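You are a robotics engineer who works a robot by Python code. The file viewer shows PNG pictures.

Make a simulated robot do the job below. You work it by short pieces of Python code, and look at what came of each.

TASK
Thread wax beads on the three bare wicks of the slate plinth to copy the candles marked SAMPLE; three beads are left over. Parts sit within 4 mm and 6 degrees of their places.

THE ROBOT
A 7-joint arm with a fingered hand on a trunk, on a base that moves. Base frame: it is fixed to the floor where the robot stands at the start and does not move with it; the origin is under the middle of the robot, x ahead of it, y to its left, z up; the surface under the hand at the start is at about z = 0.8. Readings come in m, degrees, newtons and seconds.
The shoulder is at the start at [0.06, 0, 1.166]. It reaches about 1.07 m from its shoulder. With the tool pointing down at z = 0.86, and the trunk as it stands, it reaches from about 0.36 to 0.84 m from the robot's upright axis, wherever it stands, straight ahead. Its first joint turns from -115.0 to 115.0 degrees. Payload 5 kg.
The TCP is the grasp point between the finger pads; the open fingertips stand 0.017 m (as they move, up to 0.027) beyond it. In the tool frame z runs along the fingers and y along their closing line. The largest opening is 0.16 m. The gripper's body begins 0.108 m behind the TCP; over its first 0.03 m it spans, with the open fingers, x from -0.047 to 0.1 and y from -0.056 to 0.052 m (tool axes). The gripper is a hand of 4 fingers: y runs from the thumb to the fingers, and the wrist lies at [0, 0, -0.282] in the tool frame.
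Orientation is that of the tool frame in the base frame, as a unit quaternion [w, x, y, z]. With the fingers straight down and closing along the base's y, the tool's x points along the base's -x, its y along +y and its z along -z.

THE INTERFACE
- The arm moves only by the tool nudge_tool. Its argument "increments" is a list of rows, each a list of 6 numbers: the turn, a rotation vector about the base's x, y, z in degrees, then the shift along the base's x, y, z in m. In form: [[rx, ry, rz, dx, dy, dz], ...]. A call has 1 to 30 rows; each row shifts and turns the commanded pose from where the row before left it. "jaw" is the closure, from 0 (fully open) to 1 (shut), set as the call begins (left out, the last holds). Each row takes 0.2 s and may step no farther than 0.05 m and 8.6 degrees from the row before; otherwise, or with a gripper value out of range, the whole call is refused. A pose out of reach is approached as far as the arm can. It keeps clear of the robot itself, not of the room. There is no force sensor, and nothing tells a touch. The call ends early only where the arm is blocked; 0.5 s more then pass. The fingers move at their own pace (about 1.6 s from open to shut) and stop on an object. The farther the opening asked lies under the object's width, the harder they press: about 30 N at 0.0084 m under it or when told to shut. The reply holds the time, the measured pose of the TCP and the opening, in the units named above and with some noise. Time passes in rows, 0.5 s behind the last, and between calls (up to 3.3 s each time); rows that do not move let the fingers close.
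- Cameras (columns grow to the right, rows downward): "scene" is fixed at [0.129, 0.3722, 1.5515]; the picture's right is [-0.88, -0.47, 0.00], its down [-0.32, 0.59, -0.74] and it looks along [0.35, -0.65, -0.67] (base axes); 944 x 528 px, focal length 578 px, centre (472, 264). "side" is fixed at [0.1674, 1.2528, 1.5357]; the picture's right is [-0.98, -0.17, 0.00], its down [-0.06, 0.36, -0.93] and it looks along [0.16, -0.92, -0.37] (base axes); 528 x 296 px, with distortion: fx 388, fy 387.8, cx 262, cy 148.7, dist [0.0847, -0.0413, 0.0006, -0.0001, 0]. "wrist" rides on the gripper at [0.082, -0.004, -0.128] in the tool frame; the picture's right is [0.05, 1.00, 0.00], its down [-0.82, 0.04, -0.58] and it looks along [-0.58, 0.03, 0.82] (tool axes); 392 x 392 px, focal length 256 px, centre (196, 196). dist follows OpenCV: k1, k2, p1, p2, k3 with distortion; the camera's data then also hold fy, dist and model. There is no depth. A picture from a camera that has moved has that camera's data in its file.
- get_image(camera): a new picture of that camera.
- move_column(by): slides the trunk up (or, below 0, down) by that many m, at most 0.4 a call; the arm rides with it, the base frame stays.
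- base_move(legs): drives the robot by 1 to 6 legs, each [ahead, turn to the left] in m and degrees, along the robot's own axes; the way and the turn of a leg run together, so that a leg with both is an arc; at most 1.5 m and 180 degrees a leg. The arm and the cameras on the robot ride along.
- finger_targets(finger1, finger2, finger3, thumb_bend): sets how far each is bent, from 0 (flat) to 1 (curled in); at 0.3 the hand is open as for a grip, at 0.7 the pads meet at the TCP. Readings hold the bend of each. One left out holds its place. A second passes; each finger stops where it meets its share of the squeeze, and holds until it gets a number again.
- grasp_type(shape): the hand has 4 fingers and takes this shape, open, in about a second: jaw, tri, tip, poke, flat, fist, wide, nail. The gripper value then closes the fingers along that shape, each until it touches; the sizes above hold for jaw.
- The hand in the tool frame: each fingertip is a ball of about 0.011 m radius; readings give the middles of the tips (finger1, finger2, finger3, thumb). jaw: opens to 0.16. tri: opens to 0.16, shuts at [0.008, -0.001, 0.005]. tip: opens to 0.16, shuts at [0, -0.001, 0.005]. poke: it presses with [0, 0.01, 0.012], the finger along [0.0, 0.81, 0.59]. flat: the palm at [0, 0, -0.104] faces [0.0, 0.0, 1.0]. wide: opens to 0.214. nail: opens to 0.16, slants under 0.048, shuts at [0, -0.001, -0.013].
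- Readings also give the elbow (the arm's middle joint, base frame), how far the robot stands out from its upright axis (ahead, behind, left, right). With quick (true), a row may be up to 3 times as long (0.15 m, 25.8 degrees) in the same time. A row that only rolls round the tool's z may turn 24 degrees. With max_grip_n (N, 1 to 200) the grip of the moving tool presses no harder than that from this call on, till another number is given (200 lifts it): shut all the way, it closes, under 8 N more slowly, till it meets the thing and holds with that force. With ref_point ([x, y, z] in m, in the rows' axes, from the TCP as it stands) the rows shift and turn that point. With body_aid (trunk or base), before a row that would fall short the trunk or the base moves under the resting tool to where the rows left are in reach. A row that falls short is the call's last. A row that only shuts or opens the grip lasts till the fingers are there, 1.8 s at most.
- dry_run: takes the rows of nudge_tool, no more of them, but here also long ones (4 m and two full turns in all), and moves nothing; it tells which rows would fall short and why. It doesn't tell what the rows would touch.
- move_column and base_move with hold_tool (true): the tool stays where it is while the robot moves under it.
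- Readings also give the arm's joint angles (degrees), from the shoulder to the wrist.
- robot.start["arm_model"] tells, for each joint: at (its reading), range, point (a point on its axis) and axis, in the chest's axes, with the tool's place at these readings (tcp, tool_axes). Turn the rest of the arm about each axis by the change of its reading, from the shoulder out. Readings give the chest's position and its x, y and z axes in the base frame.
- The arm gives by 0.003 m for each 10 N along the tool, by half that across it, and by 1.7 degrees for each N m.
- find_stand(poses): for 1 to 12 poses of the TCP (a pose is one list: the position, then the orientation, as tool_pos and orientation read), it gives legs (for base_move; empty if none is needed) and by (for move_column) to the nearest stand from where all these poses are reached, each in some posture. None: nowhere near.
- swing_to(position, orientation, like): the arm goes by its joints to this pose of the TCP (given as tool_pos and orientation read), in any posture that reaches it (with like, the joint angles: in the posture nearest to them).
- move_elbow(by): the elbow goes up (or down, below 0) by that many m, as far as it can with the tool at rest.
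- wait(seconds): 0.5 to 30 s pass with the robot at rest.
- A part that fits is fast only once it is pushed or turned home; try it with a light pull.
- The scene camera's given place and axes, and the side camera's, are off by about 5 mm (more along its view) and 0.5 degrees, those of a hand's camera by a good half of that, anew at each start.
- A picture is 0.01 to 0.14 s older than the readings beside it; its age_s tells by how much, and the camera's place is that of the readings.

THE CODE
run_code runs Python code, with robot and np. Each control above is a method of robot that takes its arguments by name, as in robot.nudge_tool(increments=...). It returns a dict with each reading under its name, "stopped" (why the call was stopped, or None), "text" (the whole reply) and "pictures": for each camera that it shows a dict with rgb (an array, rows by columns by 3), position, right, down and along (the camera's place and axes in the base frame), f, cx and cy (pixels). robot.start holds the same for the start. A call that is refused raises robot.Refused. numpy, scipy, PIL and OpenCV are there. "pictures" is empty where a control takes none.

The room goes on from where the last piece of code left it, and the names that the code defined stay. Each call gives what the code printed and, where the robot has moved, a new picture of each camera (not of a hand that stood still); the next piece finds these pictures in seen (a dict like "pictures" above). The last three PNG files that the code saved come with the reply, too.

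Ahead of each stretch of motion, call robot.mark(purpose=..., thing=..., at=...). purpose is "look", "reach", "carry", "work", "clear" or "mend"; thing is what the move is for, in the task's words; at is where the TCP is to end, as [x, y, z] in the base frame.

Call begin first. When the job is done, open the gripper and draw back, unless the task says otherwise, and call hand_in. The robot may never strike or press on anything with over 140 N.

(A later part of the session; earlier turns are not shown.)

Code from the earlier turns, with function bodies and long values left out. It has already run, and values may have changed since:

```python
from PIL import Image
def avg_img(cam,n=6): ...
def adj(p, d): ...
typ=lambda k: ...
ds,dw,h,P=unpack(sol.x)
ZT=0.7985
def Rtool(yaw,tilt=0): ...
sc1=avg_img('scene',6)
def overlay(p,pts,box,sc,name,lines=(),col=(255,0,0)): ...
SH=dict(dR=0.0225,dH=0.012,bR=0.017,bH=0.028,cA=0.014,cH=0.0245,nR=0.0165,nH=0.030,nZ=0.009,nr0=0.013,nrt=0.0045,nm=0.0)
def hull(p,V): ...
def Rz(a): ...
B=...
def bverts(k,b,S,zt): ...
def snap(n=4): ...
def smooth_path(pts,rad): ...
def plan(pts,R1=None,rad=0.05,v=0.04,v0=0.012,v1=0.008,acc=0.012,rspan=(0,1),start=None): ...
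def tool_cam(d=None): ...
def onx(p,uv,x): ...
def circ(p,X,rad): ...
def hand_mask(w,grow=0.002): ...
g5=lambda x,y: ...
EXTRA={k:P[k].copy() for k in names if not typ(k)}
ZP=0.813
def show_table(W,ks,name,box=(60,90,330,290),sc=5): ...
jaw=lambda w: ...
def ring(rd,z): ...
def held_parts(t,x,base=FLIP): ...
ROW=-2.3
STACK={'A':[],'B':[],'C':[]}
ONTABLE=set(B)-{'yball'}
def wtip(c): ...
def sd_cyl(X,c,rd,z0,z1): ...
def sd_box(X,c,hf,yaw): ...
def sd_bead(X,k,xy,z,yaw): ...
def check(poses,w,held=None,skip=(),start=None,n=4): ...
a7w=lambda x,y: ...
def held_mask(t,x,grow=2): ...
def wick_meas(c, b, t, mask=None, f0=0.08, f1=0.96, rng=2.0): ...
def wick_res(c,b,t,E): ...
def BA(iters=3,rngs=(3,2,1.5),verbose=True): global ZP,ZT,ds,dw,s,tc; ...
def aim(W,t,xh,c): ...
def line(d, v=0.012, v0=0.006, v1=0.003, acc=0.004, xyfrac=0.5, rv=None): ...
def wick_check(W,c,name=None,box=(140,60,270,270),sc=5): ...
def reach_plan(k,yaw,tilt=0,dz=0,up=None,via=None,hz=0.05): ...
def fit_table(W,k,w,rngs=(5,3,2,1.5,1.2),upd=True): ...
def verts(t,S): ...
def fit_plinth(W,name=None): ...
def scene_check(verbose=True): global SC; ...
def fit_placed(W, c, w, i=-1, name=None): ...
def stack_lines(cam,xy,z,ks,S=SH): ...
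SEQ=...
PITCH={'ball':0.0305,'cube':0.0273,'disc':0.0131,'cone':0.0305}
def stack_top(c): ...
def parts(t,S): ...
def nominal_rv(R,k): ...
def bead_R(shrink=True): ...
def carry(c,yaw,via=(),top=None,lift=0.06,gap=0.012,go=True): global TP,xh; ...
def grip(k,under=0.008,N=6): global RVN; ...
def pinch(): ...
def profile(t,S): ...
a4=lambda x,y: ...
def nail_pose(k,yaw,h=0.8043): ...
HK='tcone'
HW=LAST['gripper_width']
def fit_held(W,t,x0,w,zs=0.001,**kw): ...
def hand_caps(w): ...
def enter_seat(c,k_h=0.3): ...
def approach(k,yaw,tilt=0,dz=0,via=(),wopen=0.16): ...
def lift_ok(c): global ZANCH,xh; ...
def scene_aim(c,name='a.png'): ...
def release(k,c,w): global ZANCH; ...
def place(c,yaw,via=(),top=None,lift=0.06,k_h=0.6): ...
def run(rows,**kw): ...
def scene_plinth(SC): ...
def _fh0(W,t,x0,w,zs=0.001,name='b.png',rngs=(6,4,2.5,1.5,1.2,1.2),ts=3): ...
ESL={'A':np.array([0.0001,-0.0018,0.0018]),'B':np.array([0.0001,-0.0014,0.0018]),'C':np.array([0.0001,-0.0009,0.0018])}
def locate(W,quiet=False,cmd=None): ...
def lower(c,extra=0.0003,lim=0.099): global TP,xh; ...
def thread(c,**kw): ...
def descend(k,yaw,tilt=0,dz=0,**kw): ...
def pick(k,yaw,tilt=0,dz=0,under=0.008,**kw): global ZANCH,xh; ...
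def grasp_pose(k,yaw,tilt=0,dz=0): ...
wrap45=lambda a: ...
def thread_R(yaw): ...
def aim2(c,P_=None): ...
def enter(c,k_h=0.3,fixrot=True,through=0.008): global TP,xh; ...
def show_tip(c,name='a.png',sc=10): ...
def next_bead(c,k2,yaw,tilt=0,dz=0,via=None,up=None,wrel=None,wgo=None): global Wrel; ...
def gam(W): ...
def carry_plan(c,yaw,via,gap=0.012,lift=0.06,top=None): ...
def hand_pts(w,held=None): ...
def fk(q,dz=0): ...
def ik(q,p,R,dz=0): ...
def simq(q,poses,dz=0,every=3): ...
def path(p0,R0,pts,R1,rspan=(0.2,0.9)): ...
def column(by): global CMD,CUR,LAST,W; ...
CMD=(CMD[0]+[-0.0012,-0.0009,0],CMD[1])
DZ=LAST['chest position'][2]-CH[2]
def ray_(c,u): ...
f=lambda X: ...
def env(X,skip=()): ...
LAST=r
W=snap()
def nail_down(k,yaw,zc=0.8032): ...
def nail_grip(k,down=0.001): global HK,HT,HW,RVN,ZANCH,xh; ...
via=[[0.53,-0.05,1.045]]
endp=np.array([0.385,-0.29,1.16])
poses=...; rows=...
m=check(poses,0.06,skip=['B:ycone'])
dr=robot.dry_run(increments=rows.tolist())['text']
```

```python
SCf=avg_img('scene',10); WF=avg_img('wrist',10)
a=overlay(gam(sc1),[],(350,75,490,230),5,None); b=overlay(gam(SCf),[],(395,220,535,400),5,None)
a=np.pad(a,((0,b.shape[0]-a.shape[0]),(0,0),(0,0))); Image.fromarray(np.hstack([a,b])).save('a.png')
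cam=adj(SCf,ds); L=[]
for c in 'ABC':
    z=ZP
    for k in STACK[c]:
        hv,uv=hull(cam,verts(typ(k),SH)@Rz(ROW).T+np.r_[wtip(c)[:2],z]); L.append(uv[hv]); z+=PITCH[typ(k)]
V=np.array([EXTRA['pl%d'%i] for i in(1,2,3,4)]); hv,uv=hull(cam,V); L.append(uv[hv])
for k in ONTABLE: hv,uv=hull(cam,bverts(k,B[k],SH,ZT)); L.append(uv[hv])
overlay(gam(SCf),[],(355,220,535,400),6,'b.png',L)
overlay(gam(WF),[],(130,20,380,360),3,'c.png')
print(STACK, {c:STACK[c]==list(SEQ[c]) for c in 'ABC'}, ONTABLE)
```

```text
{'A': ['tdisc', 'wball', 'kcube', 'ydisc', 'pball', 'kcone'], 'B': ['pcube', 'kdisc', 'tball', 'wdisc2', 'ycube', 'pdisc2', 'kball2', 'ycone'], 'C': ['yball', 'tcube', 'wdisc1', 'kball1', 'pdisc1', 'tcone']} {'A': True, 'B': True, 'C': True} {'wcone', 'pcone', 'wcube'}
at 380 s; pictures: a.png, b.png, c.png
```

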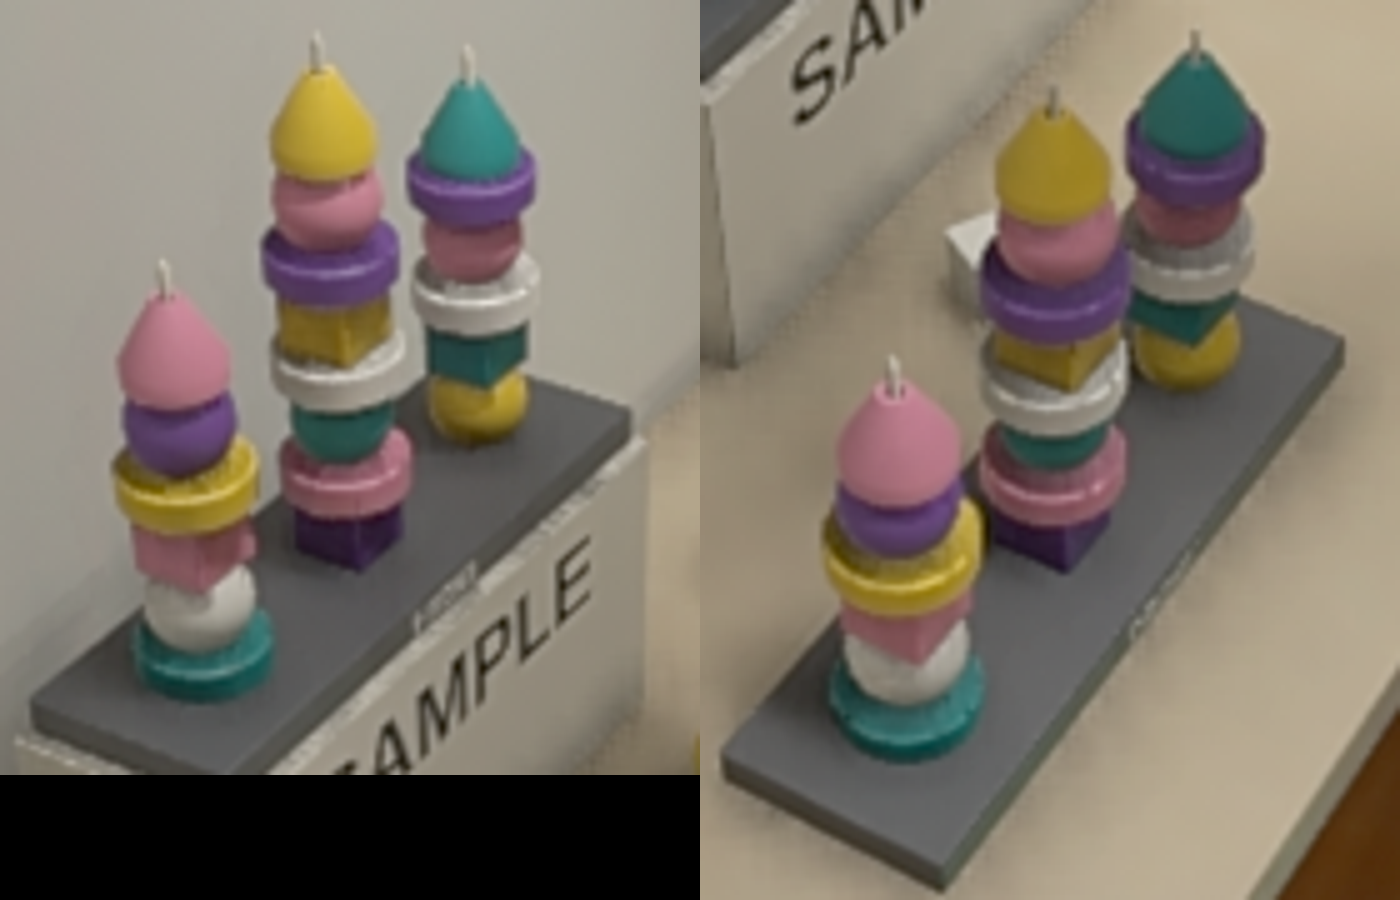

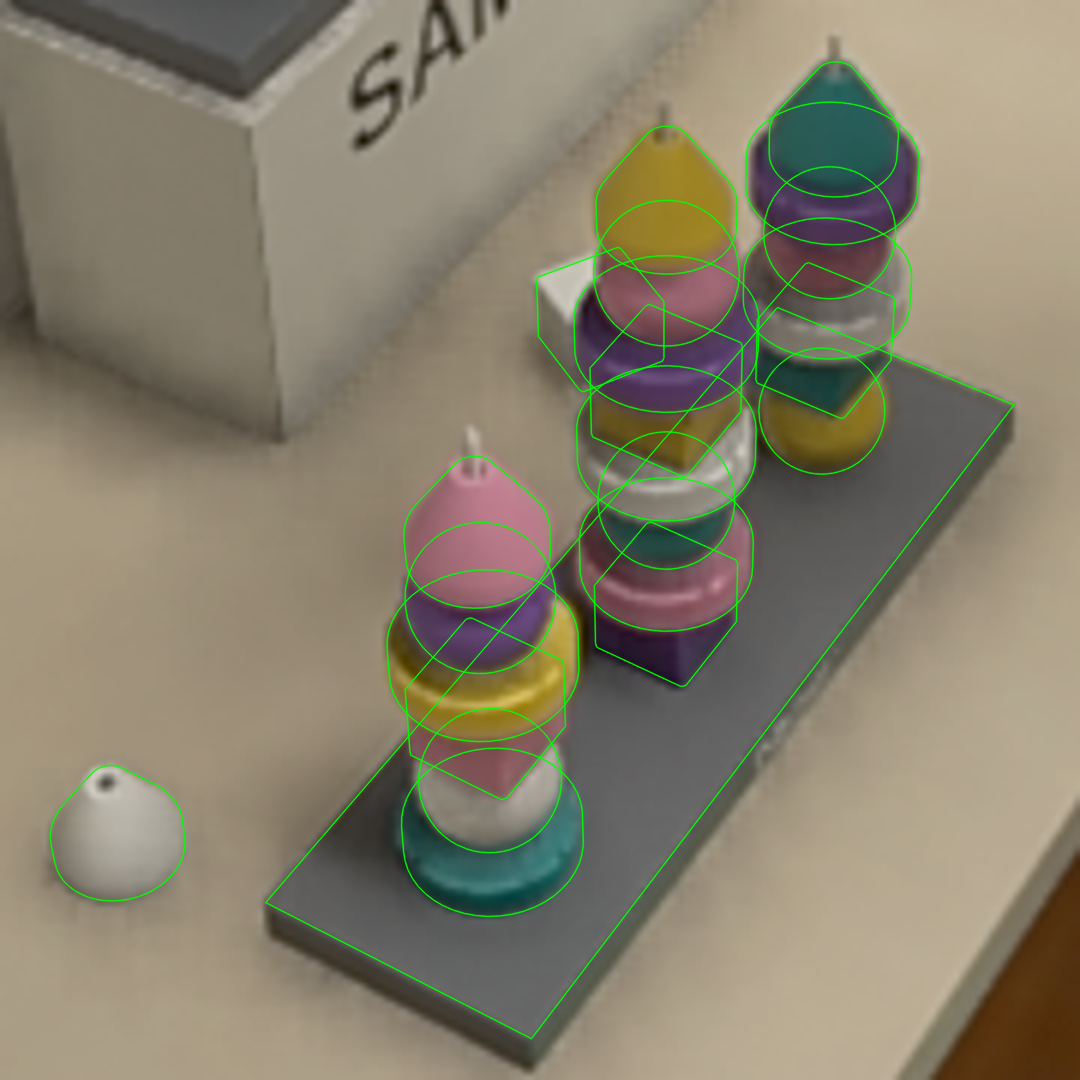

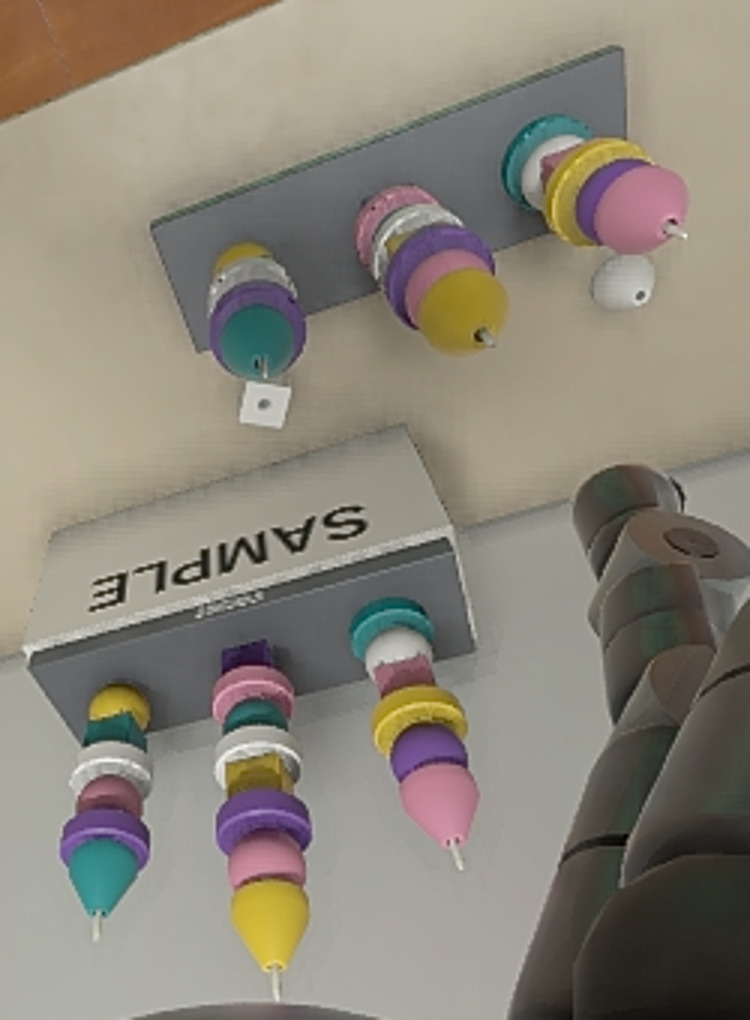

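Request:
hand_in()

```text
Handed in.
```

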